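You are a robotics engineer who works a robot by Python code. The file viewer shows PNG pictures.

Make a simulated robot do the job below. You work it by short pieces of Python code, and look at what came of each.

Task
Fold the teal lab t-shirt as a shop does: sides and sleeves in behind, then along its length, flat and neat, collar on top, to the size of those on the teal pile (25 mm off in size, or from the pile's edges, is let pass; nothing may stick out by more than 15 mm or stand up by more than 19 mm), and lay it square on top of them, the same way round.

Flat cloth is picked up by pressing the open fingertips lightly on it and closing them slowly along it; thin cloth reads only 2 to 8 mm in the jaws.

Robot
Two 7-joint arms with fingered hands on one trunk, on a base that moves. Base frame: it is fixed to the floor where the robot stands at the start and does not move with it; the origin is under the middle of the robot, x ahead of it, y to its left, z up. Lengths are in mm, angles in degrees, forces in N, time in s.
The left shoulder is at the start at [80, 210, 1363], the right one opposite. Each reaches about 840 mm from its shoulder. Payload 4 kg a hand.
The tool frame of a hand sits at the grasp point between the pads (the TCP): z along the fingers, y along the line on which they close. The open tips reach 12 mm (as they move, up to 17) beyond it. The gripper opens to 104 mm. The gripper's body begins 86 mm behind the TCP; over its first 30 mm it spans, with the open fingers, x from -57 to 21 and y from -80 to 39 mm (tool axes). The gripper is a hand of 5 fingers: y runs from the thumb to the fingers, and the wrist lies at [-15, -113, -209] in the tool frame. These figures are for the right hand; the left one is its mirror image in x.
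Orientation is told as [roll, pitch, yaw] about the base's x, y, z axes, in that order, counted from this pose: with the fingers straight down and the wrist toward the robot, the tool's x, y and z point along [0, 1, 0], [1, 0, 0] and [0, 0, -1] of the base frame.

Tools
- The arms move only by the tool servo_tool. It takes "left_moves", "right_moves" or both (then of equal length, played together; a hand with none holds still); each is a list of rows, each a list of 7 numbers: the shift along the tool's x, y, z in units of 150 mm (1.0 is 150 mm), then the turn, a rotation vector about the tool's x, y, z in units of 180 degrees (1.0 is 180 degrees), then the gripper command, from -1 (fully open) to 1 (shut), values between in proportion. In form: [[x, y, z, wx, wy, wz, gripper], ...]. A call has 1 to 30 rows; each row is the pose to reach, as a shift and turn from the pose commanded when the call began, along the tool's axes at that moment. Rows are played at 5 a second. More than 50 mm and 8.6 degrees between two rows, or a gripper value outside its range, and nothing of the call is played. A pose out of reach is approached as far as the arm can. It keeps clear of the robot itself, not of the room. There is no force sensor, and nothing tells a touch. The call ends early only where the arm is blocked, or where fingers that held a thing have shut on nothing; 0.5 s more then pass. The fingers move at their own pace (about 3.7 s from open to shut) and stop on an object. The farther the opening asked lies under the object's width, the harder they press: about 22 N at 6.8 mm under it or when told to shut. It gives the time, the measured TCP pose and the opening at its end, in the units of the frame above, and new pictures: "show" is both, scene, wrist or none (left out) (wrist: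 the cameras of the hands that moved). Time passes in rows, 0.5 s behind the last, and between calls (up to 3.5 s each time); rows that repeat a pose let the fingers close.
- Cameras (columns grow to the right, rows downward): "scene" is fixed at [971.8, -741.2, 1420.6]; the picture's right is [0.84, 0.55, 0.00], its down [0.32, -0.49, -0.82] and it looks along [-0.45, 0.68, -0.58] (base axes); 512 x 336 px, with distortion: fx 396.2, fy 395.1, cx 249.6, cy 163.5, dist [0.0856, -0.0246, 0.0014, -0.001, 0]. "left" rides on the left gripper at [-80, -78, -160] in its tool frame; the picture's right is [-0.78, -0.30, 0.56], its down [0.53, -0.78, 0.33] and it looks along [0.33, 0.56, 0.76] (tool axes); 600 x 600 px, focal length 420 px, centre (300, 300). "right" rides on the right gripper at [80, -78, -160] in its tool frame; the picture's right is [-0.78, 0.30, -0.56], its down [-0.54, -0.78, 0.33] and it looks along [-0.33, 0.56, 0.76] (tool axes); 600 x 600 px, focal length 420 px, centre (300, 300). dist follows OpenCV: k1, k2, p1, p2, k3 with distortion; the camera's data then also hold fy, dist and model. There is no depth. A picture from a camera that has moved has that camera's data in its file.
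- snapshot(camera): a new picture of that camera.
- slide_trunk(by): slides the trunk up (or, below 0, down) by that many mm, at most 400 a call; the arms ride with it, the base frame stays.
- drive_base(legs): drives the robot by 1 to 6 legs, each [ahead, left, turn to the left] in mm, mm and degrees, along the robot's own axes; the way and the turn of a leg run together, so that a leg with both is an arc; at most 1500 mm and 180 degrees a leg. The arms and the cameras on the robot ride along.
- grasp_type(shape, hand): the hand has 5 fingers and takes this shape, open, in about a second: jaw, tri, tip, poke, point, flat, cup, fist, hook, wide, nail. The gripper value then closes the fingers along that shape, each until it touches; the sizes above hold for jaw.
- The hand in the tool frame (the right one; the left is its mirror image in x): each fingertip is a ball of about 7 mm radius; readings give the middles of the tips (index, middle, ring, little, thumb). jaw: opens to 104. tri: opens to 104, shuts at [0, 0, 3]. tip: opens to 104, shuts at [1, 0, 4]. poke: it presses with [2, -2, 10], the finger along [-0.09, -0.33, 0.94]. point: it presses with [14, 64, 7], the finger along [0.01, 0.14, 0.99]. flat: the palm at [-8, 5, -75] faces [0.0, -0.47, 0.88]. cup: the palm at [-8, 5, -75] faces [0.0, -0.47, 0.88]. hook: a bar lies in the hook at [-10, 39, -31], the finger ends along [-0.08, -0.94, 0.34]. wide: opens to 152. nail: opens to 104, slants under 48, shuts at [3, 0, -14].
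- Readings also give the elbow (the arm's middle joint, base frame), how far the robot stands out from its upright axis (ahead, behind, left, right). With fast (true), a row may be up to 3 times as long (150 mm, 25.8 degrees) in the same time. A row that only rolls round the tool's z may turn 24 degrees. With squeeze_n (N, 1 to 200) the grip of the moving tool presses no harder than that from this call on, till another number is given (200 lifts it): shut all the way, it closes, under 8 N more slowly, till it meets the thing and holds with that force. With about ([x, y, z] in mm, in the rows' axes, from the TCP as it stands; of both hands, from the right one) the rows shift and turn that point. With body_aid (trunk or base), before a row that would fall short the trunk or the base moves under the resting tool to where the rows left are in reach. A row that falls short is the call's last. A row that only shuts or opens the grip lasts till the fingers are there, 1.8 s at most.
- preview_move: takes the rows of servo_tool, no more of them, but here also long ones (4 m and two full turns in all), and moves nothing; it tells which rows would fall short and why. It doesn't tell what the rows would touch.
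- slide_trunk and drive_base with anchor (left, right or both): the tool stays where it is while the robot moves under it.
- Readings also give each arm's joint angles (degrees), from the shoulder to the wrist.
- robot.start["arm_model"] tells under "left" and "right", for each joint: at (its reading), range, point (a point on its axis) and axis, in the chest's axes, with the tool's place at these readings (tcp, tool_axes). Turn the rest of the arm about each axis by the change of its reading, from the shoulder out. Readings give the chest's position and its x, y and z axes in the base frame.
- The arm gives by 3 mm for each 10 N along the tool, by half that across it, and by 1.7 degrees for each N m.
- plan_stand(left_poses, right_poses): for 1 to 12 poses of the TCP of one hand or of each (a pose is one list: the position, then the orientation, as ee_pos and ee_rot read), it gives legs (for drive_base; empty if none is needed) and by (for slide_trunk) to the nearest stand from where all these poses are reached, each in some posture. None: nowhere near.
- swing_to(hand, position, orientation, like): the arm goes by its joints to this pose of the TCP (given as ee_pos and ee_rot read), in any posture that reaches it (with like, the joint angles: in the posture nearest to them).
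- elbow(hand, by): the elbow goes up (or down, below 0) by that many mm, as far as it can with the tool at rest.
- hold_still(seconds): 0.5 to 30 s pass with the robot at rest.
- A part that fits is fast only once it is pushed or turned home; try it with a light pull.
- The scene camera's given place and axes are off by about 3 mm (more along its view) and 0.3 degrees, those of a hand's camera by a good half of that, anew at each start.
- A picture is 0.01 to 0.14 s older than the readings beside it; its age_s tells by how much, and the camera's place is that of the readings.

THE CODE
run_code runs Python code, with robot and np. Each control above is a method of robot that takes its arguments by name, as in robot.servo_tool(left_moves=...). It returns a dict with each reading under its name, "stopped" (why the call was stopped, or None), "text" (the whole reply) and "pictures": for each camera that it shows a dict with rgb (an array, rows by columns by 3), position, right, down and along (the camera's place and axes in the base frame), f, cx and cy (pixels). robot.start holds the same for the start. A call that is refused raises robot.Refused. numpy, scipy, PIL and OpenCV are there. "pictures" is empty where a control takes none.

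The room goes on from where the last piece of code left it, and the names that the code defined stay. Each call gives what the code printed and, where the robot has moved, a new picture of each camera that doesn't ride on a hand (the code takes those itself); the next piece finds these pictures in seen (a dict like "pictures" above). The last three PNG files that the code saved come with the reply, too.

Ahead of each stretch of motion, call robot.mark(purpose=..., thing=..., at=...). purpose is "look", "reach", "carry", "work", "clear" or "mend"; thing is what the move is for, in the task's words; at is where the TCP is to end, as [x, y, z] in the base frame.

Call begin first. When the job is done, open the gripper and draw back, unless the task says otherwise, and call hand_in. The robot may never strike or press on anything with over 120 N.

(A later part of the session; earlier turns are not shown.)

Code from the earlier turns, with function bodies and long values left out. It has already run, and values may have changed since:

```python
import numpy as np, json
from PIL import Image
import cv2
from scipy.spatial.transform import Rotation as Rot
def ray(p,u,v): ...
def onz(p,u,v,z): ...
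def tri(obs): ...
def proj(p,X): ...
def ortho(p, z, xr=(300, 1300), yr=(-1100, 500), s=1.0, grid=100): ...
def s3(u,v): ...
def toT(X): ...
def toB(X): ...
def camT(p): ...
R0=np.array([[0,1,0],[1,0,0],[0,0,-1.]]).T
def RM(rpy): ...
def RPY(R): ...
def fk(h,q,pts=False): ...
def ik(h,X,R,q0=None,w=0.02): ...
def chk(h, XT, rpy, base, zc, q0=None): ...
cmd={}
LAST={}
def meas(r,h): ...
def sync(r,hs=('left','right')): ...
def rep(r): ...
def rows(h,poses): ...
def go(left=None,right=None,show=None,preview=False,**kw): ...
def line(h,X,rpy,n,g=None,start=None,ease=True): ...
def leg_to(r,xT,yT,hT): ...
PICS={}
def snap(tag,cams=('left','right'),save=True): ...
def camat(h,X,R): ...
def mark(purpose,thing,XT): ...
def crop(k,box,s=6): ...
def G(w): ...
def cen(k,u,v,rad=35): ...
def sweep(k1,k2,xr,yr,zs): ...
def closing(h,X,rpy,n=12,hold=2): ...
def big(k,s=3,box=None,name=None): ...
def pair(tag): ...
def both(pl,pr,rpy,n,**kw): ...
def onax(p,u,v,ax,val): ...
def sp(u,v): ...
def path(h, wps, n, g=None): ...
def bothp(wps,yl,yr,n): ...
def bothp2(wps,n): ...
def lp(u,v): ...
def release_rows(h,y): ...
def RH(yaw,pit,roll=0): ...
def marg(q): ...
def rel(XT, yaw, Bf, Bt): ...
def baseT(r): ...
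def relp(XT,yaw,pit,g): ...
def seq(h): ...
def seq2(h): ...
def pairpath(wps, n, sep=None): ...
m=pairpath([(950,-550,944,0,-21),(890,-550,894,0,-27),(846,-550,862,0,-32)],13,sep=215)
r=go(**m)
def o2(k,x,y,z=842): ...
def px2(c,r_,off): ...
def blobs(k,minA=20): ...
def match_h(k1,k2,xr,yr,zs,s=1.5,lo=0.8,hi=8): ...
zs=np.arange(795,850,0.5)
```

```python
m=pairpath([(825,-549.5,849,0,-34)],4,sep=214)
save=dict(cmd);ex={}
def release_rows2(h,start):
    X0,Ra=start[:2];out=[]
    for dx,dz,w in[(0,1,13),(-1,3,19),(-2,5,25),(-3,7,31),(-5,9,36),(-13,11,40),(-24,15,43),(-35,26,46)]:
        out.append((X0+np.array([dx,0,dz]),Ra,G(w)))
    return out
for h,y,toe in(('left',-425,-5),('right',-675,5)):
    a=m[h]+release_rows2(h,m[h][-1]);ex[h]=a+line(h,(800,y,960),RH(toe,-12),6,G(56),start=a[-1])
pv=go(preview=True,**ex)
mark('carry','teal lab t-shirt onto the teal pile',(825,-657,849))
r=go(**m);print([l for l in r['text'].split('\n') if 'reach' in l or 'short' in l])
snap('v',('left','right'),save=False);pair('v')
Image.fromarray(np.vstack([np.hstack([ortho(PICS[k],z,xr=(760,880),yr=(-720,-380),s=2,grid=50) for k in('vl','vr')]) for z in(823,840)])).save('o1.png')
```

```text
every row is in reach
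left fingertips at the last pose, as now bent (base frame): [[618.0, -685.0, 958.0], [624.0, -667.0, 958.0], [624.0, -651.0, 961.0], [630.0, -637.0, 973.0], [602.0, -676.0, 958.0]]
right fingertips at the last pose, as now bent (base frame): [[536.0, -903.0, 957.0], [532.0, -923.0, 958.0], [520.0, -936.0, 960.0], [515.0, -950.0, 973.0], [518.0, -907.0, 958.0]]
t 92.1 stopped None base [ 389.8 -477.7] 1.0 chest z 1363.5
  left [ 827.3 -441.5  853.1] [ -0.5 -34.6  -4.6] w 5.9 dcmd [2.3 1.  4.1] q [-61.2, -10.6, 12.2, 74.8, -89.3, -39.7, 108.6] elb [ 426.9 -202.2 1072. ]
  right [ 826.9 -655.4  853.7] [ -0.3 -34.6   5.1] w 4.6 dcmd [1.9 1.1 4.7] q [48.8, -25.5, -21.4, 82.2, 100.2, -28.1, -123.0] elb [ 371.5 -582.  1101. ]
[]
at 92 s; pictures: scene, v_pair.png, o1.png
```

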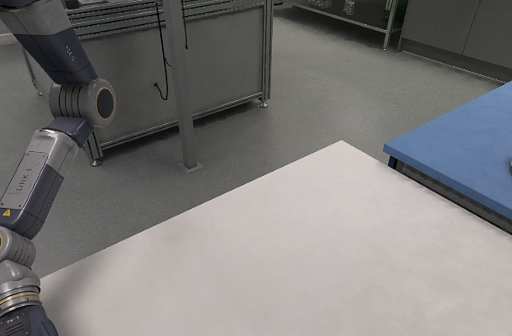

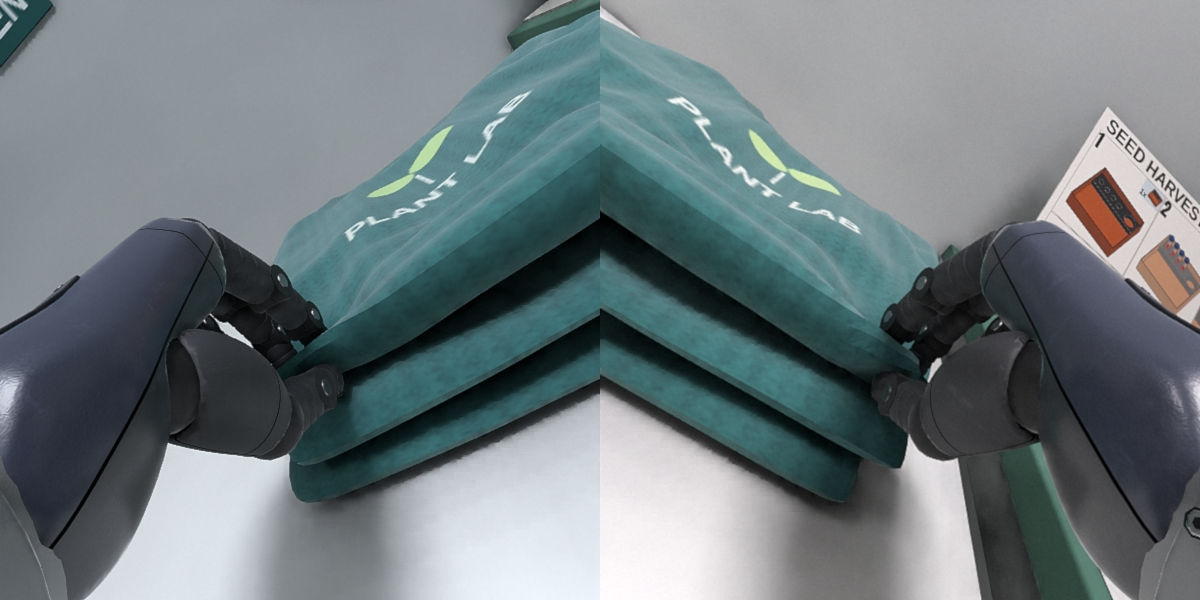

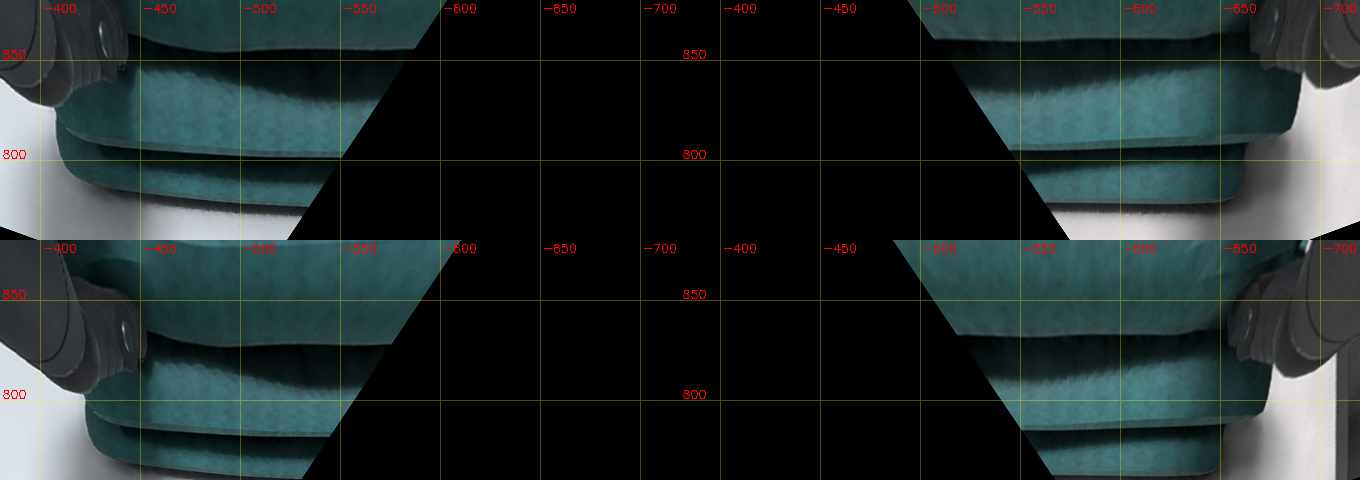

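```python
for k in('ul','vl','ur','vr'): print(k,PICS[k]['position'],PICS[k]['along']*100)
# fixed features: board in the right picture
g=lambda k:cv2.cvtColor(PICS[k]['rgb'],cv2.COLOR_RGB2GRAY)
msk=np.zeros((600,600),np.uint8);msk[100:215,490:595]=255
p0=cv2.goodFeaturesToTrack(g('ur'),20,0.05,8,mask=msk);p1,st,er=cv2.calcOpticalFlowPyrLK(g('ur'),g('vr'),p0,None,winSize=(21,21),maxLevel=3)
for a,b,s_ in list(zip(p0[:,0],p1[:,0],st))[:8]:
    X=onax(PICS['ur'],*a,0,1150);u,v=proj(PICS['vr'],X);print(a,b,'pred',round(float(u),1),round(float(v),1),X)
ims=[np.hstack([ortho(PICS[k],z,xr=(760,880),yr=(-720,-380),s=2,grid=20) for k in ks]) for z in(808,826) for ks in(('ul','ur'),('vl','vr'))]
Image.fromarray(np.vstack(ims)).save('o1.png')
```

```text
ul [ 689.5 -507.7  956.8] [ 90.   25.2 -35.6]
vl [ 665.9 -508.1  939.8] [ 91.5  25.6 -31.3]
ur [ 689.6 -589.2  957.3] [ 90.  -25.7 -35.2]
vr [ 666.  -588.1  941.2] [ 91.5 -25.8 -30.9]
[512. 141.] [496.3 146. ] pred 496.6 144.5 [1150.  -773.7 1055.2]
[520. 128.] [503.1 134.5] pred 503.7 132.3 [1150. -770. 1068.]
[531. 116.] [513.3 122.8] pred 513.5 121.1 [1150.  -769.5 1081.9]
[583. 211.] [564.2 212.3] pred 564.1 210.3 [1150.  -890.  1057.7]
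[530. 125.] [512.4 131.3] pred 512.8 129.5 [1150.  -775.5 1076.1]
[558. 142.] [539.3 147.4] pred 539.1 145.4 [1150.  -810.3 1083.8]
[539. 122.] [521.  128.6] pred 521.0 126.7 [1150.  -780.1 1083.4]
[549. 136.] [530.6 141.6] pred 530.6 139.8 [1150.  -798.6 1081.6]
at 92 s; pictures: o1.png
```

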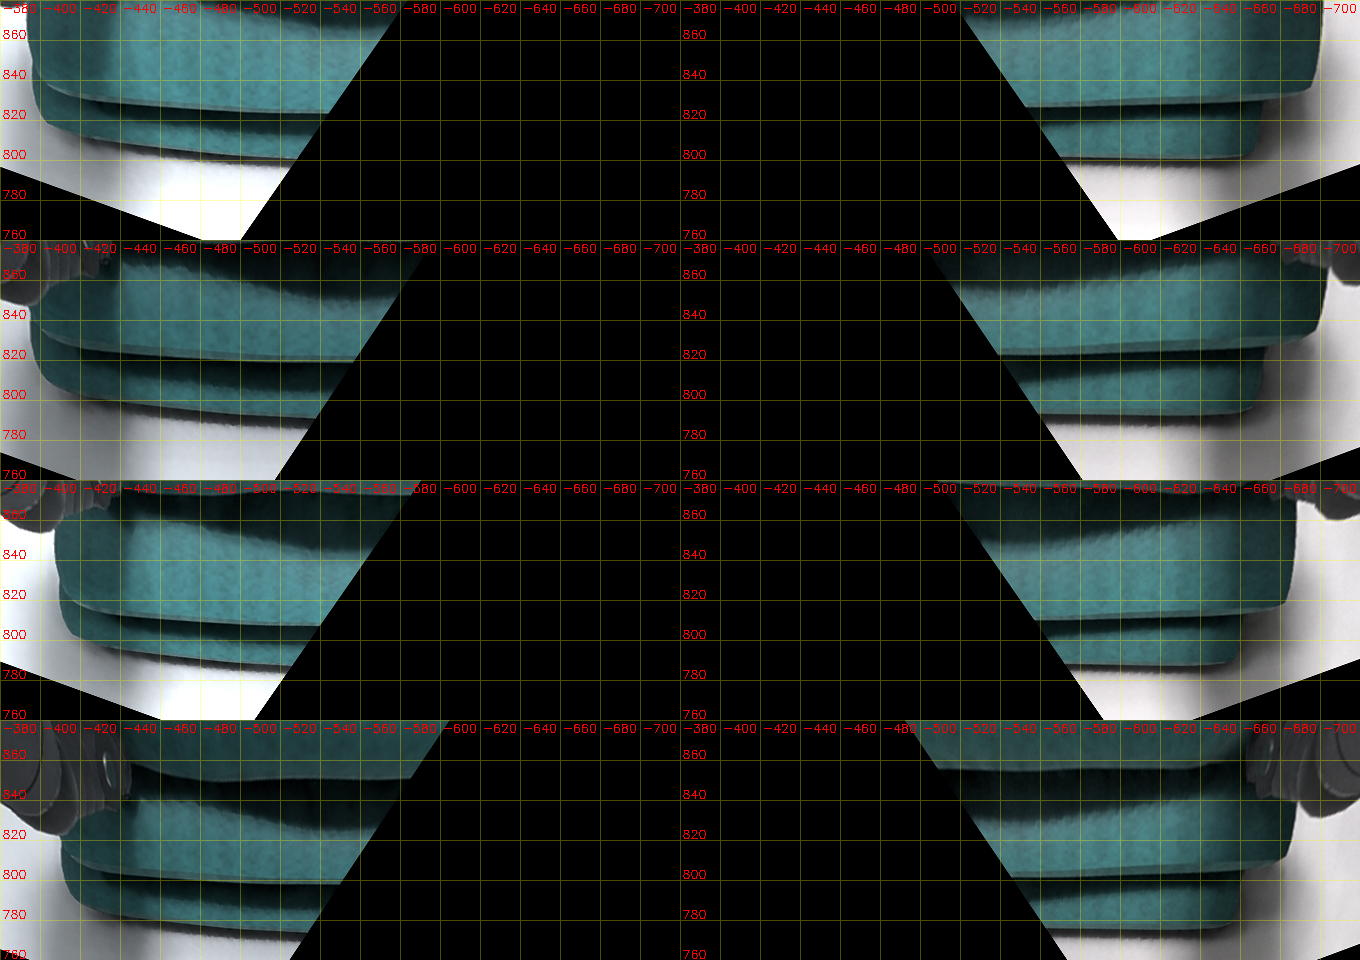

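```python
m={}
for h,y,toe in(('left',-425,-5),('right',-675,5)):
    X0,Ra=cmd[h];m[h]=[(np.array([x,X0[1],z]),Ra,1.0) for x,z in[(826.5,855),(824,858),(821,858),(819,858)]]
mark('carry','teal lab t-shirt onto the teal pile',m['right'][-1][0])
save=dict(cmd);ex={};rl={}
for h,y,toe in(('left',-420,-5),('right',-680,5)):
    a=release_rows2(h,m[h][-1]);rl[h]=a+line(h,(800,y,965),RH(toe,-12),7,G(60),start=a[-1]);ex[h]=m[h]+rl[h]
pv=go(preview=True,**ex)
assert 'every row is in reach' in pv['text']
r=go(**m)
mark('clear','teal lab t-shirt',(800,-680,965))
r=go(**rl);print([l for l in r['text'].split('\n') if 'reach' in l or 'short' in l])
snap('w',('left','right'),save=False);pair('w')
Image.fromarray(np.hstack([ortho(PICS[k],855,xr=(750,1250),yr=(-750,-350),s=1.7,grid=50) for k in('wl','wr')])).save('o1.png')
```

```text
right hand would fall short: row 9, 10, 11, 12, 13, 14, 15, 16, 17, 18, 19 (row 9: the arm would meet the robot's body; short by 4.0 mm and 0.0 degrees; another posture of the arm reaches the last pose; with body_aid the robot looks for a place from which the rows are in reach)
left fingertips at the last pose, as now bent (base frame): [[619.0, -680.0, 963.0], [625.0, -662.0, 963.0], [626.0, -646.0, 966.0], [631.0, -632.0, 978.0], [604.0, -670.0, 963.0]]
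right fingertips at the last pose, as now bent (base frame): [[535.0, -908.0, 963.0], [530.0, -927.0, 963.0], [518.0, -941.0, 965.0], [512.0, -955.0, 978.0], [516.0, -912.0, 963.0]]
Traceback (most recent call last):
  File "code50", line 10, in <module>
    assert 'every row is in reach' in pv['text']
           ^^^^^^^^^^^^^^^^^^^^^^^^^^^^^^^^^^^^^
AssertionError
at 92 s; pictures: scene
```

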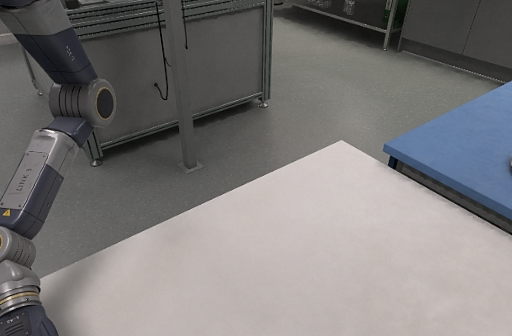

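```python
m={};rl={};ex={}
for h,y,toe,sg in(('left',-420,-5,1),('right',-680,5,-1)):
    X0,Ra=cmd[h];m[h]=[(np.array([x,X0[1],z]),RM(RH(toe,p)),1.0) for x,z,p in[(826.5,855,-33.5),(824,858,-32.5),(821,858,-31.5),(819,858,-30.5)]]
    X1=m[h][-1][0]
    a=[(X1+np.array([dx,sg*dy,dz]),RM(RH(toe,p)),G(w)) for dx,dy,dz,p,w in[(0,0,1,-30,13),(-1,0,3,-29.5,19),(-2,0,5,-29,25),(-3,0,7,-28,31),(-5,0,9,-27,37),(-9,1,11,-25.5,43),(-15,3,14,-23.5,48),(-21,6,24,-21,52)]]
    rl[h]=a+line(h,(815,y,975),RH(toe,-8),7,G(64),start=a[-1]);ex[h]=m[h]+rl[h]
pv=go(preview=True,**ex)
```

```text
right hand would fall short: row 10, 11, 12, 13, 14, 15, 16, 17, 18, 19 (row 10: the arm would meet the robot's body; short by 7.0 mm and 2.0 degrees; another posture of the arm reaches the last pose; with body_aid the robot looks for a place from which the rows are in reach)
left fingertips at the last pose, as now bent (base frame): [[633.0, -686.0, 972.0], [639.0, -667.0, 972.0], [640.0, -651.0, 975.0], [646.0, -638.0, 988.0], [618.0, -675.0, 973.0]]
right fingertips at the last pose, as now bent (base frame): [[549.0, -913.0, 972.0], [544.0, -932.0, 972.0], [533.0, -946.0, 975.0], [527.0, -960.0, 988.0], [530.0, -917.0, 973.0]]
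at 92 s; pictures: scene
```

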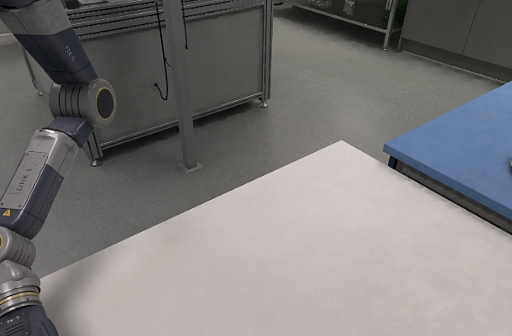

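```python
def build(tail,end):
    rl={};ex={}
    for h,toe,sg in(('left',-5,1),('right',5,-1)):
        X1=m[h][-1][0]
        a=[(X1+np.array([dx,sg*dy,dz]),RM(RH(toe,p)),G(w)) for dx,dy,dz,p,w in[(0,0,1,-30,13),(-1,0,3,-29.5,19),(-2,0,5,-29,25),(-3,1,7,-28,31)]+tail]
        rl[h]=a+line(h,(end[0],-549.5+sg*end[1],end[2]),RH(toe,end[3]),7,G(64),start=a[-1]);ex[h]=m[h]+rl[h]
    return rl,ex
for tail,end in[([(-4,4,9,-27,37),(-6,12,11,-25,43),(-9,25,14,-23,48),(-11,40,24,-20,52)],(850,165,985,-5)),([(-4,3,9,-26,37),(-5,8,11,-23,43),(-6,18,14,-19,48),(-6,32,24,-15,52)],(860,160,985,0))]:
    rl,ex=build(tail,end);pv=go(preview=True,**ex)
    if 'every row is in reach' in pv['text']: break
```

```text
every row is in reach
left fingertips at the last pose, as now bent (base frame): [[678.0, -664.0, 981.0], [684.0, -646.0, 982.0], [685.0, -630.0, 985.0], [692.0, -616.0, 997.0], [663.0, -654.0, 983.0]]
right fingertips at the last pose, as now bent (base frame): [[570.0, -957.0, 981.0], [565.0, -977.0, 981.0], [554.0, -990.0, 984.0], [549.0, -1004.0, 997.0], [551.0, -962.0, 983.0]]
at 92 s; pictures: scene
```

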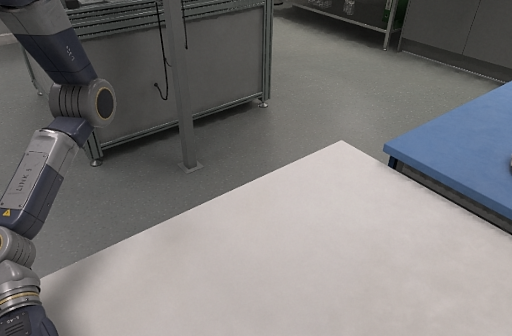

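```python
mark('carry','teal lab t-shirt onto the teal pile',m['right'][-1][0])
r=go(**m)
mark('clear','teal lab t-shirt',rl['right'][-1][0])
r=go(**rl);print([l for l in r['text'].split('\n') if 'reach' in l or 'short' in l])
snap('w',('left','right'),save=False);pair('w')
Image.fromarray(np.hstack([ortho(PICS[k],855,xr=(750,1250),yr=(-750,-350),s=1.7,grid=50) for k in('wl','wr')])).save('o1.png')
```

```text
t 93.3 stopped None base [ 389.7 -477.7] 1.0 chest z 1363.3
  left [ 820.  -441.4  858.6] [ -0.3 -30.5  -4.7] w 5.6 dcmd [1.  1.1 0.6] q [-59.7, -11.8, 11.0, 79.9, -78.2, -39.0, 97.3] elb [ 423.3 -198.2 1074. ]
  right [ 819.4 -655.3  859.1] [  0.1 -30.5   4.9] w 3.5 dcmd [0.4 1.2 1.1] q [42.9, -26.3, -19.2, 87.3, 87.3, -23.3, -107.4] elb [ 359.3 -589.7 1103. ]
t 97.7 stopped None base [ 389.8 -477.7] 1.0 chest z 1363.1
  left [ 850.9 -383.9  984.3] [-0.3 -4.9 -5.2] w 63.1 dcmd [ 0.9  0.6 -0.7] q [-54.9, 3.0, 35.3, 107.5, -10.8, -68.8, 13.1] elb [ 458.2 -270.6 1063. ]
  right [ 850.7 -713.9  984.5] [ 0.  -4.8  4.8] w 63.6 dcmd [ 0.7  0.6 -0.5] q [61.2, -1.3, -47.0, 110.7, 12.0, -69.9, -18.5] elb [ 452.2 -675.1 1064. ]
[]
at 98 s; pictures: scene, w_pair.png, o1.png
```

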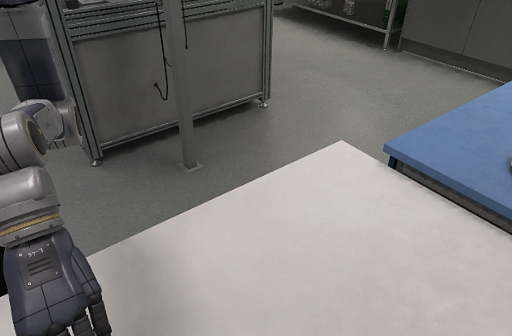

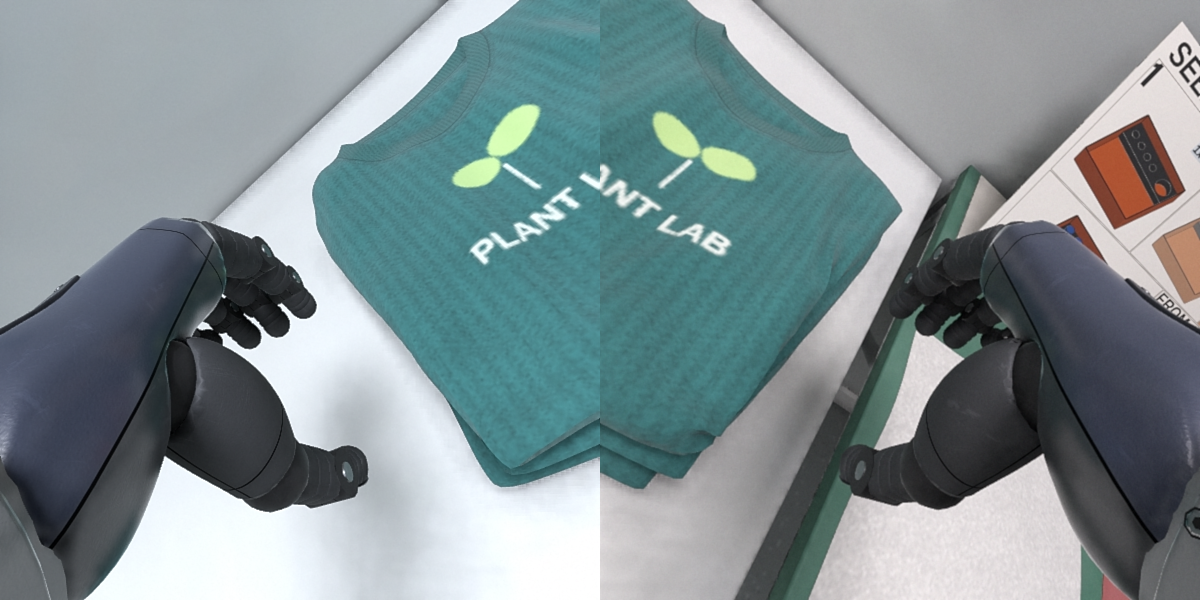

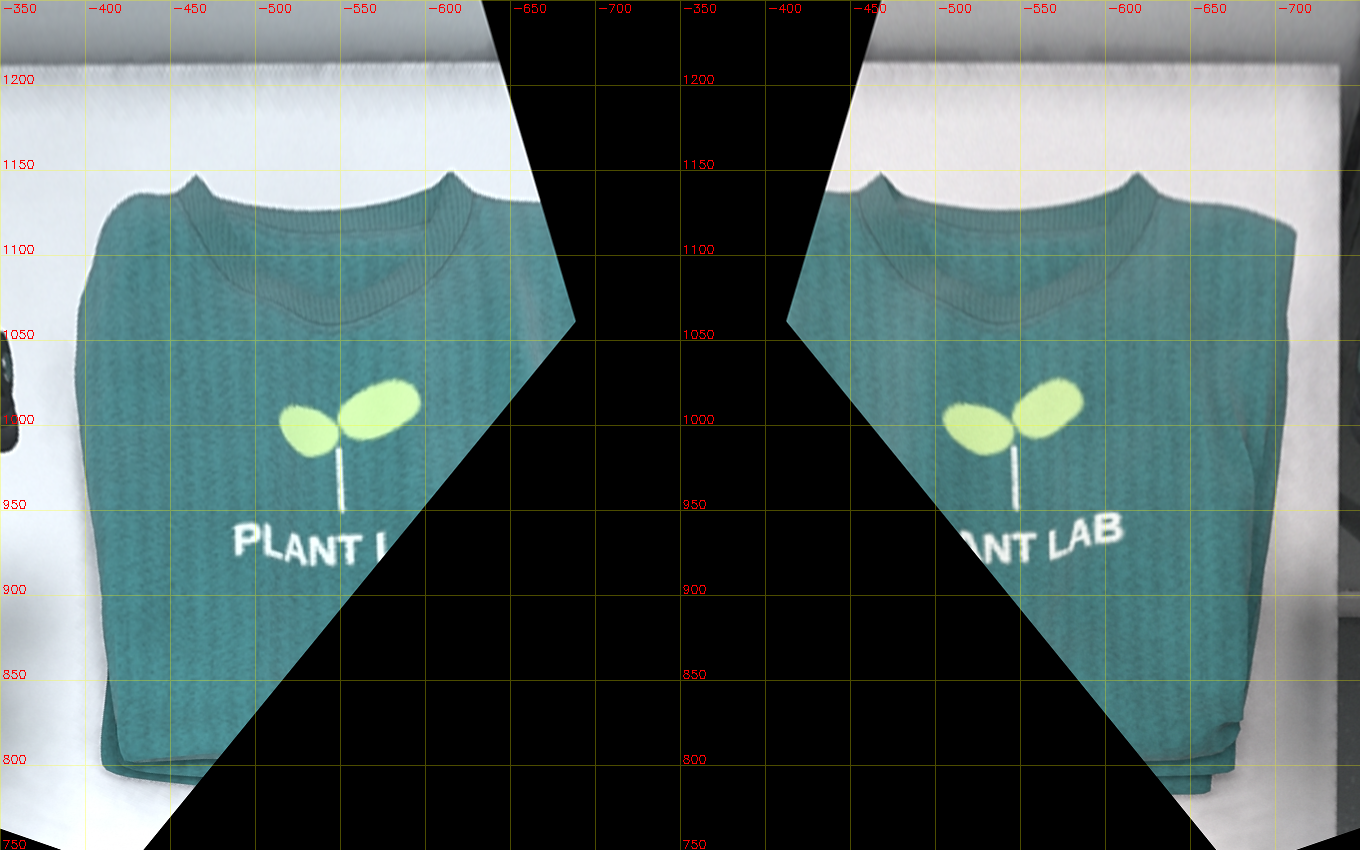

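```python
big('wl',2.6,(270,0,600,520));big('wr',2.6,(0,0,330,520))
def enh(im):
    g=im.astype('f4');l=g.mean(-1);b=cv2.GaussianBlur(l,(0,0),2.0);m_=(g[...,1]>g[...,0]+15)
    lo,hi=np.percentile(b[m_],[1,99]);return np.clip((b-lo)/(hi-lo)*255,0,255).astype(np.uint8)
Image.fromarray(np.hstack([enh(ortho(PICS[k],858,xr=(770,1180),yr=(-740,-370),s=2,grid=0)) for k in('wl','wr')])).save('o1.png')
print(PICS['wl']['position'],PICS['wr']['position'])
```

```text
[ 752.6 -455.3 1136.4] [ 753.5 -641.5 1137.6]
at 98 s; pictures: wl_big.png, wr_big.png, o1.png
```

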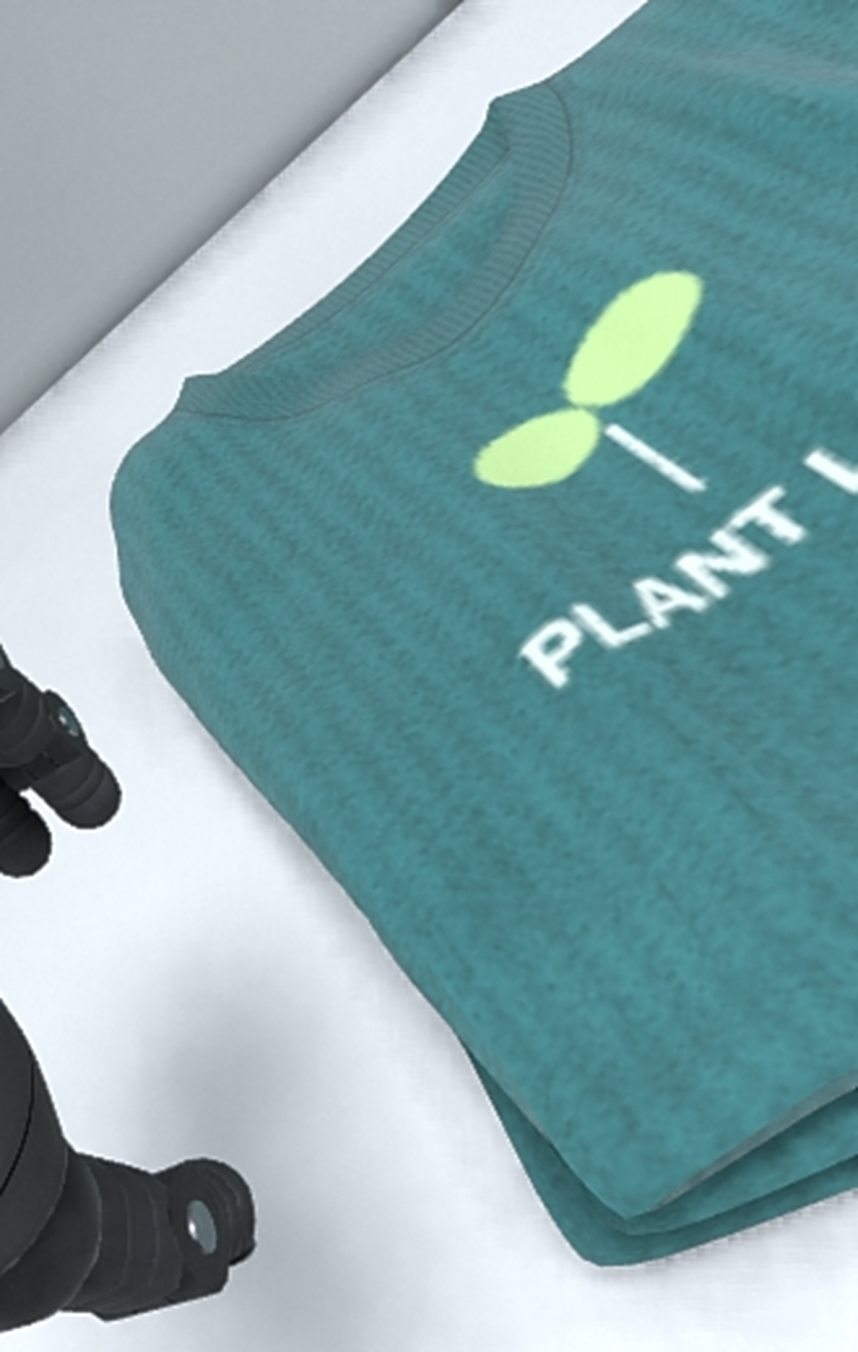

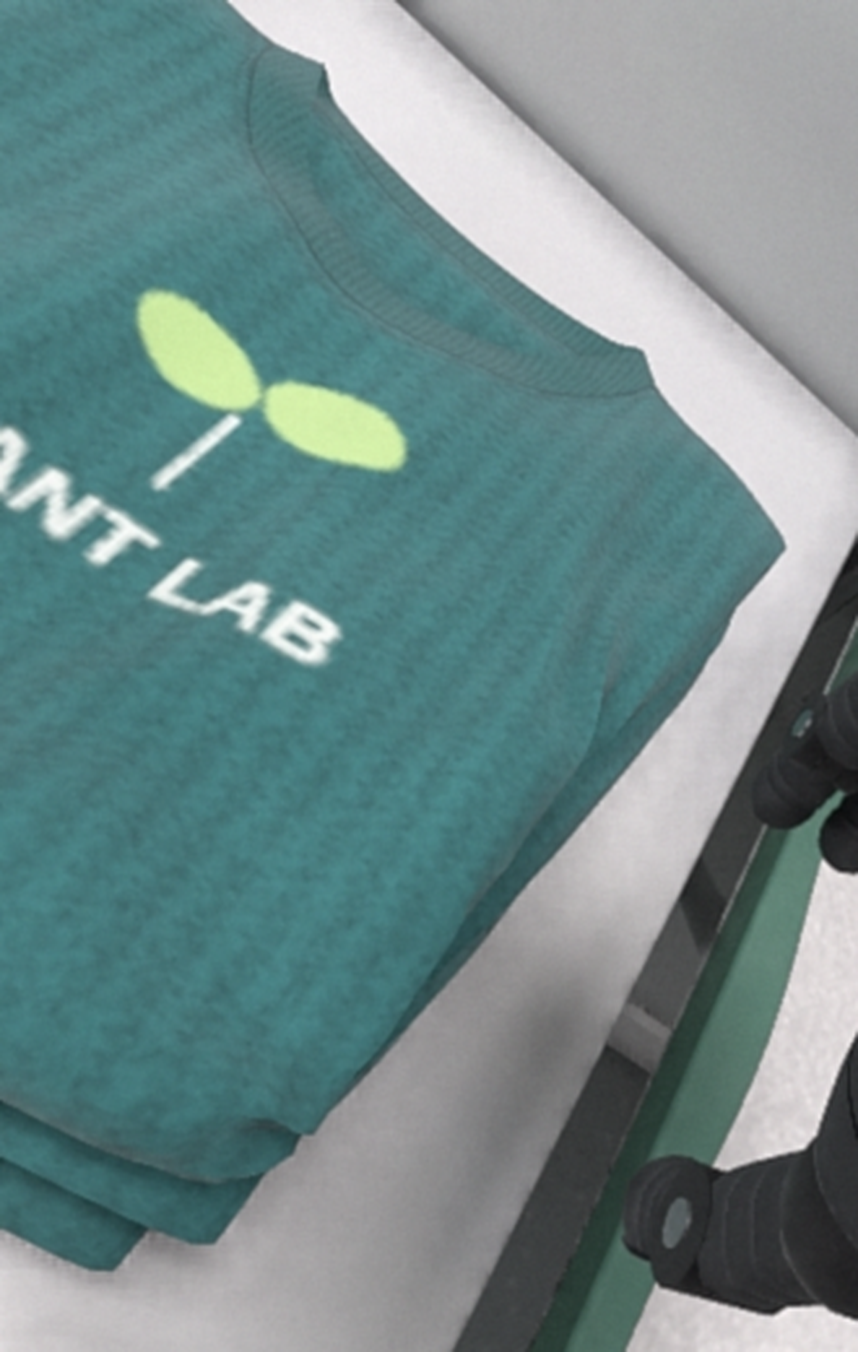

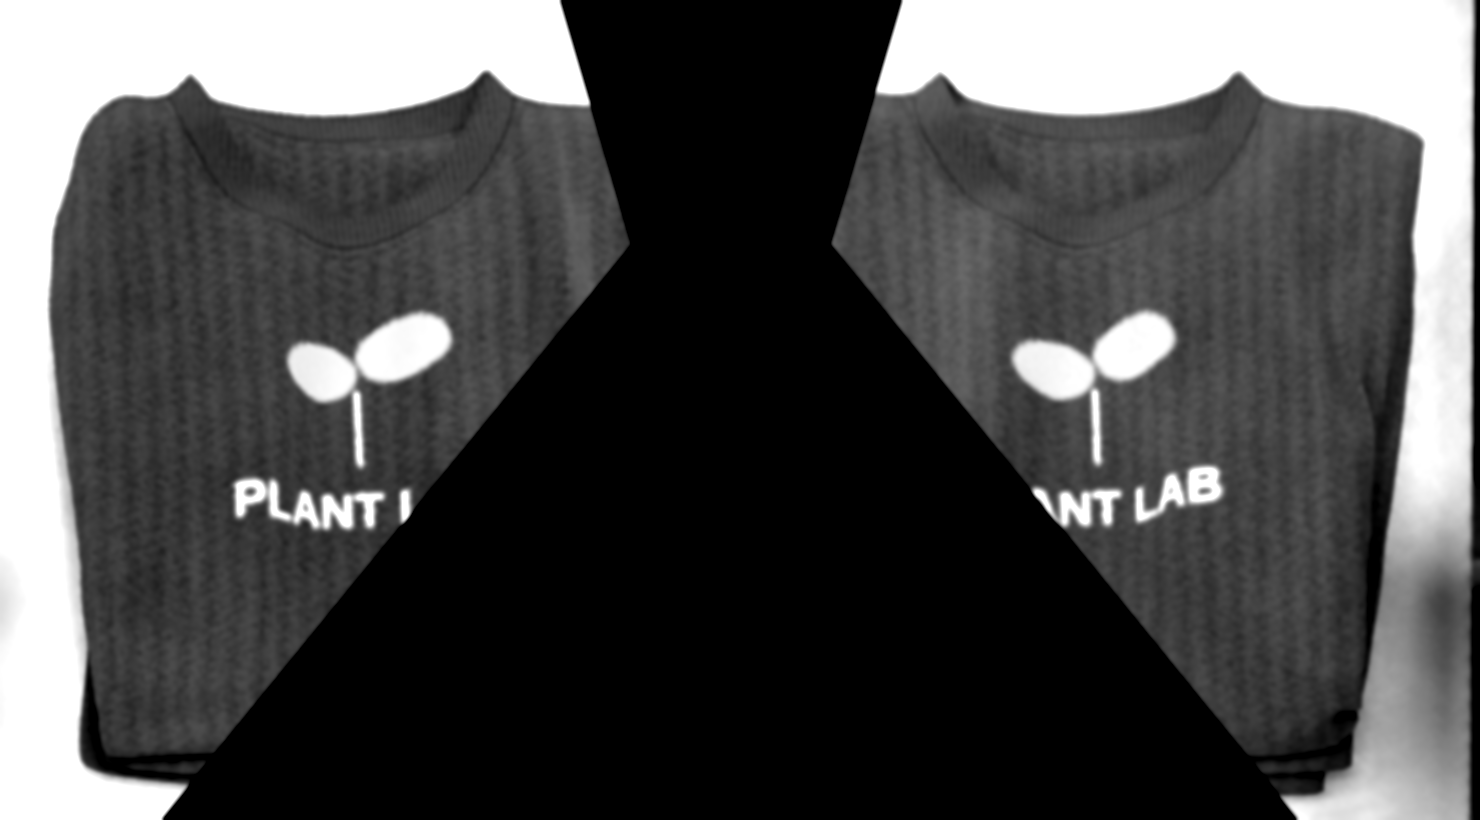

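```python
def RP(h,pit,roll,toe,yaw=0):
    s=-1 if h=='left' else 1
    return Rot.from_euler('z',yaw,degrees=True).as_matrix()@Rot.from_euler('y',pit,degrees=True).as_matrix()@Rot.from_euler('x',s*roll,degrees=True).as_matrix()@Rot.from_euler('z',s*toe,degrees=True).as_matrix()@R0
m={h:line(h,(800,-549+s*75,1000),RP(h,-8,12,10),7,G(70)) for h,s in(('left',1),('right',-1))}
print(np.array([np.linalg.norm(camat('left',a[0],a[1])['position']-camat('right',b[0],b[1])['position']) for a,b in zip(m['left'],m['right'])]))
pv=go(preview=True,**m)
ims=[]
box=np.array([[805,-400,860],[1140,-400,860],[1140,-710,860],[805,-710,860],[805,-400,860]])
for h in('left','right'):
    c=camat(h,*m[h][-1][:2]);u,v=proj(c,box);im=PICS['w'+h[0]]['rgb'].copy();cv2.polylines(im,[np.stack([u,v],1).astype(np.int32)],False,(255,0,0),2);ims.append(im)
Image.fromarray(np.hstack(ims)).save('o1.png')
```

```text
[175.4 161.2 144.5 127.1 110.7  97.   87.5]
every row is in reach
left fingertips at the last pose, as now bent (base frame): [[621.0, -744.0, 1004.0], [629.0, -729.0, 1000.0], [638.0, -714.0, 1001.0], [647.0, -700.0, 1011.0], [557.0, -700.0, 990.0]]
right fingertips at the last pose, as now bent (base frame): [[578.0, -860.0, 1004.0], [576.0, -876.0, 1001.0], [574.0, -894.0, 1002.0], [571.0, -909.0, 1011.0], [501.0, -852.0, 990.0]]
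at 98 s; pictures: scene, o1.png
```

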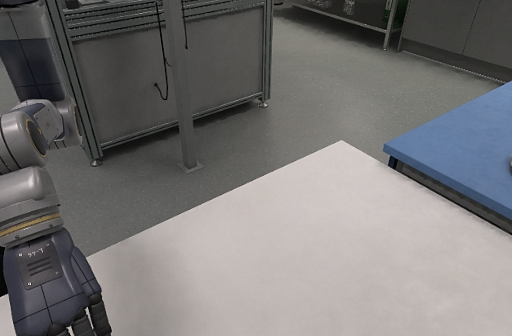

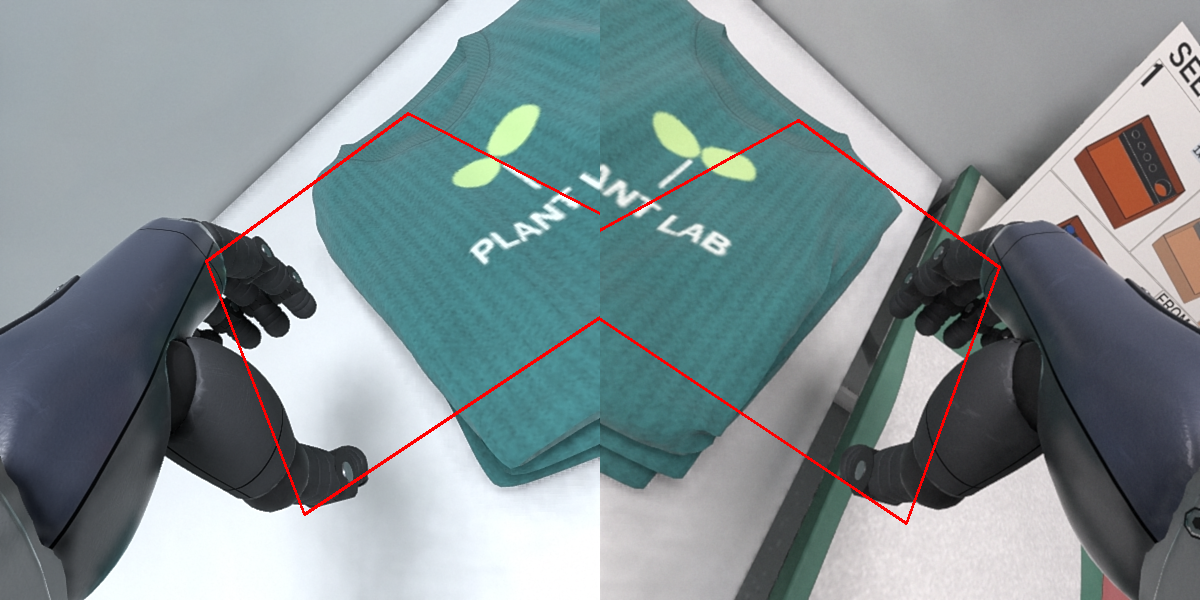

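```python
m={h:line(h,(805,-549+s*90,985),RP(h,-8,12,10),6,G(70)) for h,s in(('left',1),('right',-1))}
mark('mend','teal lab t-shirt, regrip the fold further in',(805,-639,985))
r=go(**m)
snap('x',('left','right'),save=False);pair('x')
def masks(k):
    im=cv2.GaussianBlur(PICS[k]['rgb'],(0,0),1).astype(int);return ((im[...,1]>im[...,0]+12)|(im.min(-1)>190)).astype(np.uint8)*255
def hmap(keys,xr=(780,1170),yr=(-730,-370),zs=np.arange(825,895,1.0),win=9,prs=None):
    vol=[];cnt=[]
    M={k:dict(PICS[k],rgb=cv2.erode(masks(k),np.ones((5,5),np.uint8))) for k in keys}
    prs=prs or [(a,b) for i,a in enumerate(keys) for b in keys[i+1:]]
    for z in zs:
        F={};V={}
        for k in keys:
            a=np.log(ortho(PICS[k],z,xr=xr,yr=yr,s=1,grid=0).astype('f4').mean(-1)+5);a=cv2.GaussianBlur(a,(0,0),0.9)-cv2.GaussianBlur(a,(0,0),4)
            V[k]=(ortho(M[k],z,xr=xr,yr=yr,s=1,grid=0)>250).astype('f4');F[k]=np.clip(a,-0.06,0.06)*V[k]
        s_=0;c_=0
        for a,b in prs:
            v=V[a]*V[b];gb=lambda q:cv2.GaussianBlur(q,(0,0),win)
            w_=(gb(v)>0.6).astype('f4');s_=s_+w_*gb(F[a]*F[b]*v)/np.sqrt(gb(F[a]**2*v)*gb(F[b]**2*v)+1e-12);c_=c_+w_
        vol.append(s_/np.maximum(c_,1))
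    vol=np.array(vol);return zs[vol.argmax(0)],vol.max(0)
def showh(H,Q,name,lo=840,hi=885,xr=(780,1170),yr=(-730,-370),qmin=0.25):
    im=cv2.applyColorMap(np.clip((H-lo)/(hi-lo)*255,0,255).astype(np.uint8),cv2.COLORMAP_TURBO)[...,::-1].copy();im[Q<qmin]=0
    im=cv2.resize(im,None,fx=2.5,fy=2.5,interpolation=cv2.INTER_NEAREST)
    for x in range(int(xr[0])+20,int(xr[1]),30):
        for y in range(int(yr[0])+10,int(yr[1]),30):
            i,j=int(xr[1]-x),int(yr[1]-y)
            if Q[i,j]>=qmin: cv2.putText(im,'%d'%(H[i,j]-800),(int(j*2.5)-9,int(i*2.5)+4),0,0.45,(255,255,255),1)
        cv2.putText(im,str(x),(0,int((xr[1]-x)*2.5)+4),0,0.4,(200,200,200),1)
    for y in range(int(yr[0])+10,int(yr[1]),30): cv2.putText(im,str(y),(int((yr[1]-y)*2.5)-18,12),0,0.4,(200,200,200),1)
    Image.fromarray(im).save(name)
H,Q=hmap(['xl','xr','wl','wr']);showh(H,Q,'h1.png')
```

```text
t 99.6 stopped None base [ 389.8 -477.7] 1.0 chest z 1363.0
  left [ 805.4 -458.4  984.2] [-10.6 -10.   -9.8] w 69.7 dcmd [ 0.4  0.6 -0.8] q [-60.9, -7.3, 27.2, 111.5, -7.7, -58.0, 28.5] elb [ 431.9 -221.7 1068. ]
  right [ 805.6 -639.   984.8] [10.2 -9.8 10.1] w 69.2 dcmd [ 0.6  0.  -0.2] q [63.5, -20.2, -41.7, 117.3, 21.7, -68.6, -36.1] elb [ 408.3 -586.7 1087. ]
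at 100 s; pictures: scene, x_pair.png, h1.png
```

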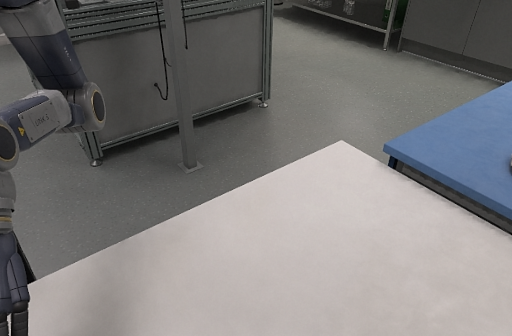

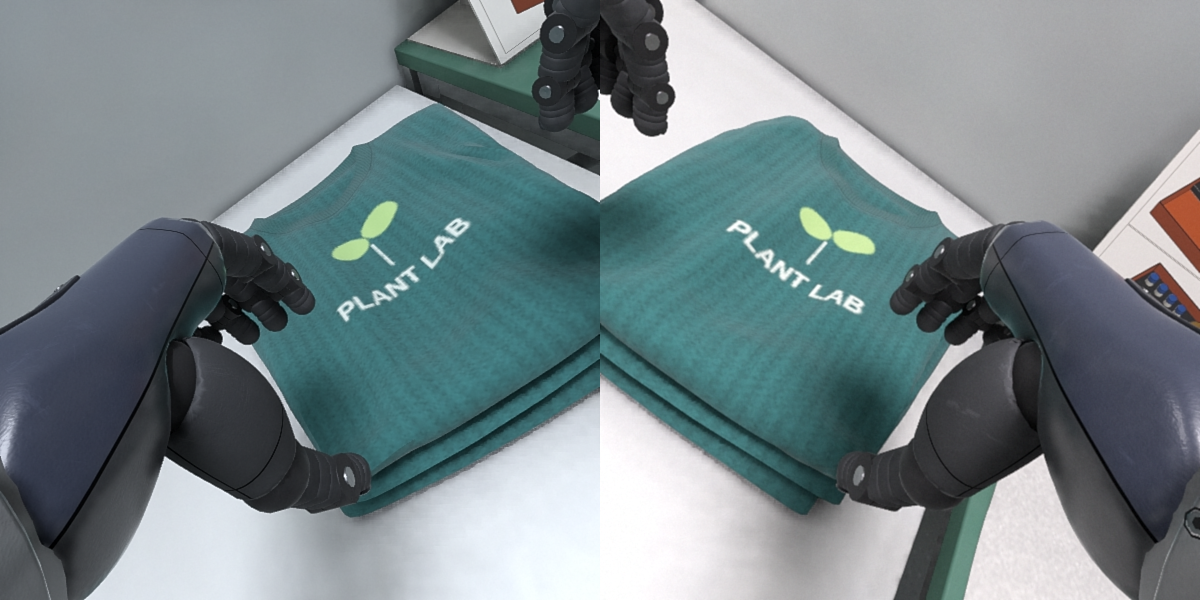

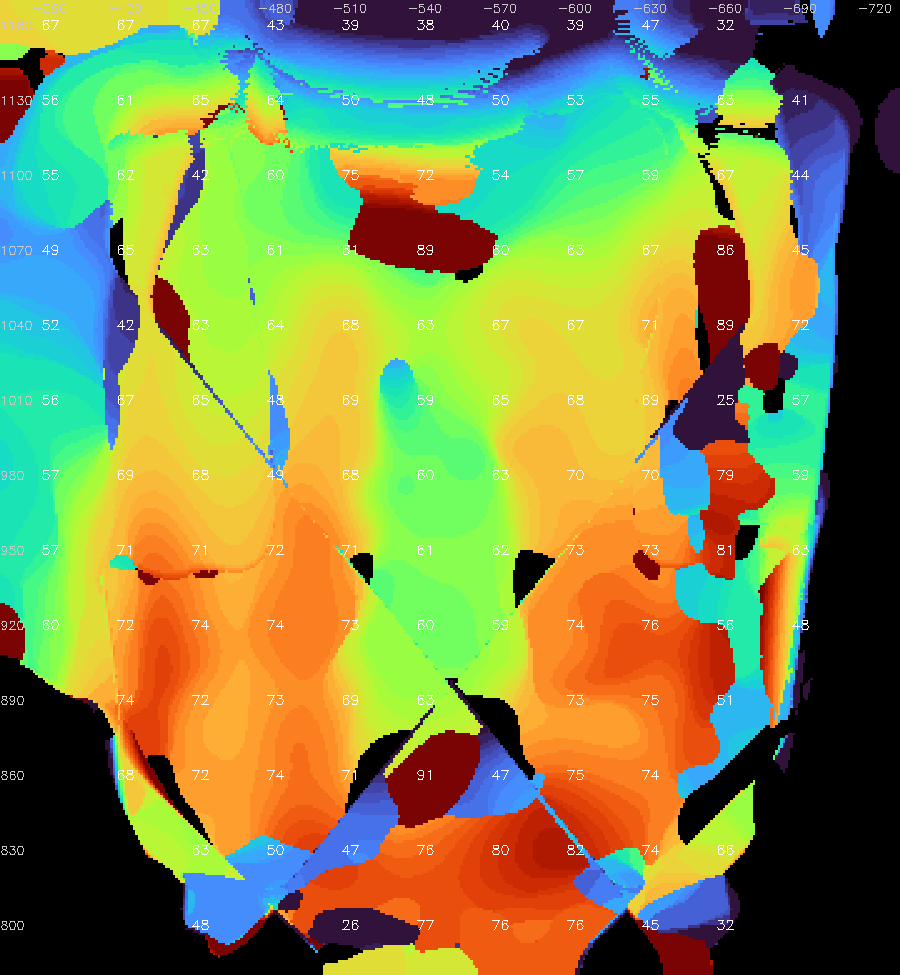

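```python
def RQ(h,yaw,pit,roll=0): return RP(h,pit,roll,0,yaw)
def chkR(h,X,R,base,zc,q): return chk(h,X,RPY(R),base,zc,q)
def run_ik(base,zc,seqs):
    for h,sq in seqs.items():
        q=np.array(LAST['r'][h+'_joint angles'],float)
        if h=='right': q=np.array([40,40,-60,80,16,-52,20.])
        else: q=np.array([-30,30,20,75,-15,-55,8.])
        for X,R in sq:
            q,e,el=chkR(h,X,R,base,zc,q);print('  ',h,X,'e %.0f m %.0f'%(e,marg(q)),q.round(),el.round())
for base,zc in[((455,-470,0),1213),((440,-450,0),1213),((455,-450,0),1263)]:
    print(base,zc)
    run_ik(base,zc,{'right':[((1090,-470,930),RQ('right',45,0)),((1122,-420,862),RQ('right',45,5)),((1000,-520,1050),RQ('right',20,-10)),((920,-580,1110),RQ('right',0,-20)),((900,-600,1180),RQ('right',0,-25))],
      'left':[((1000,-270,930),RQ('left',-45,-25)),((1100,-420,853),RQ('left',-60,-15)),((1100,-420,853),RQ('left',-75,-25)),((1000,-200,1050),RQ('left',-30,-20)),((900,30,1180),RQ('left',0,-25))]})
Image.fromarray(np.hstack([ortho(PICS[k],z,xr=(1000,1200),yr=(-520,-360),s=3.5,grid=20) for k,z in(('wl',858),('xr',858))])).save('o1.png')
S0=PICS['rs']
print('post',onz(S0,*sp(572,505),0),'cabinet feet',onz(S0,*sp(790,320),0),onz(S0,*sp(288,493),0))
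```

```text
(455, -470, 0) 1213
   right (1090, -470, 930) e 0 m 49 [  9.  62. -51.  57.  52. -66. -12.] [ 786. -733. 1062.]
   right (1122, -420, 862) e 0 m 22 [ -9.  68. -49.  24.  56. -55. -22.] [ 806. -649. 1092.]
   right (1000, -520, 1050) e 0 m 23 [ 16.  52. -42. 102.  26. -92.  21.] [ 748. -753. 1017.]
   right (920, -580, 1110) e 0 m 3 [  24.   58.  -52.  127.   16. -112.   46.] [ 751. -795. 1044.]
   right (900, -600, 1180) e 0 m 3 [  35.   82.  -51.  130.   40. -112.   62.] [ 765. -861. 1158.]
   left (1000, -270, 930) e 0 m 24 [ -3.  27.  33.  90.  44. -91. -65.] [ 653. -276.  938.]
   left (1100, -420, 853) e 0 m 43 [-10.  47.  22.  48.  33. -72. -72.] [ 734. -303.  994.]
   left (1100, -420, 853) e 0 m 24 [ -3.  56.  25.  26.  42. -79. -96.] [ 770. -280. 1031.]
   left (1000, -200, 1050) e 0 m 8 [  -1.   46.   38.   99.   24. -107.  -50.] [ 738. -275.  994.]
   left (900, 30, 1180) e 0 m 3 [  47.   60.   16.   97.   40. -112.  -29.] [ 706.  -78. 1047.]
(440, -450, 0) 1213
   right (1090, -470, 930) e 0 m 49 [  9.  63. -49.  54.  54. -66. -17.] [ 773. -715. 1066.]
   right (1122, -420, 862) e 0 m 16 [-10.  70. -46.  18.  58. -54. -28.] [ 794. -626. 1101.]
   right (1000, -520, 1050) e 0 m 25 [ 17.  51. -39. 100.  27. -90.  17.] [ 730. -735. 1015.]
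   right (920, -580, 1110) e 0 m 5 [  19.   49.  -39.  125.   10. -110.   32.] [ 719. -743. 1007.]
   right (900, -600, 1180) e 0 m 3 [  34.   73.  -46.  129.   34. -112.   50.] [ 744. -831. 1115.]
   left (1000, -270, 930) e 0 m 28 [ -5.  28.  31.  89.  43. -87. -63.] [ 642. -260.  940.]
   left (1100, -420, 853) e 0 m 39 [-11.  50.  21.  41.  33. -68. -72.] [ 732. -288. 1008.]
   left (1100, -420, 853) e 0 m 13 [ -3.  61.  26.  15.  41. -74. -98.] [ 772. -260. 1054.]
   left (1000, -200, 1050) e 0 m 10 [  -5.   47.   38.   98.   21. -105.  -50.] [ 724. -269.  997.]
   left (900, 30, 1180) e 0 m 3 [  42.   60.   17.   99.   36. -112.  -29.] [ 706.  -75. 1046.]
(455, -450, 0) 1263
   right (1090, -470, 930) e 0 m 53 [ 11.  57. -53.  55.  52. -61. -17.] [ 771. -721. 1091.]
   right (1122, -420, 862) e 0 m 16 [-10.  65. -48.  18.  59. -49. -28.] [ 799. -628. 1127.]
   right (1000, -520, 1050) e 0 m 29 [ 18.  41. -40. 103.  20. -86.  14.] [ 704. -727. 1026.]
   right (920, -580, 1110) e 0 m 13 [  20.   33.  -42.  130.   -1. -102.   27.] [ 672. -724. 1005.]
   right (900, -600, 1180) e 0 m 3 [  32.   56.  -47.  135.   18. -112.   41.] [ 729. -797. 1083.]
   left (1000, -270, 930) e 0 m 33 [ -7.  21.  34.  87.  46. -82. -69.] [ 625. -261.  978.]
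   left (1100, -420, 853) e 0 m 37 [-12.  46.  22.  39.  35. -64. -78.] [ 732. -288. 1043.]
   left (1100, -420, 853) e 0 m 5 [  -1.   60.   28.    7.   42.  -69. -106.] [ 784. -252. 1098.]
   left (1000, -200, 1050) e 0 m 15 [  -8.   38.   42.  100.   25. -100.  -53.] [ 702. -275. 1018.]
   left (900, 30, 1180) e 0 m 3 [  38.   52.   26.  104.   33. -112.  -37.] [ 716. -109. 1064.]
post [-611.   518.6    0. ] cabinet feet [-984.7 1379.     0. ] [-992.4   81.2    0. ]
at 100 s; pictures: o1.png
```

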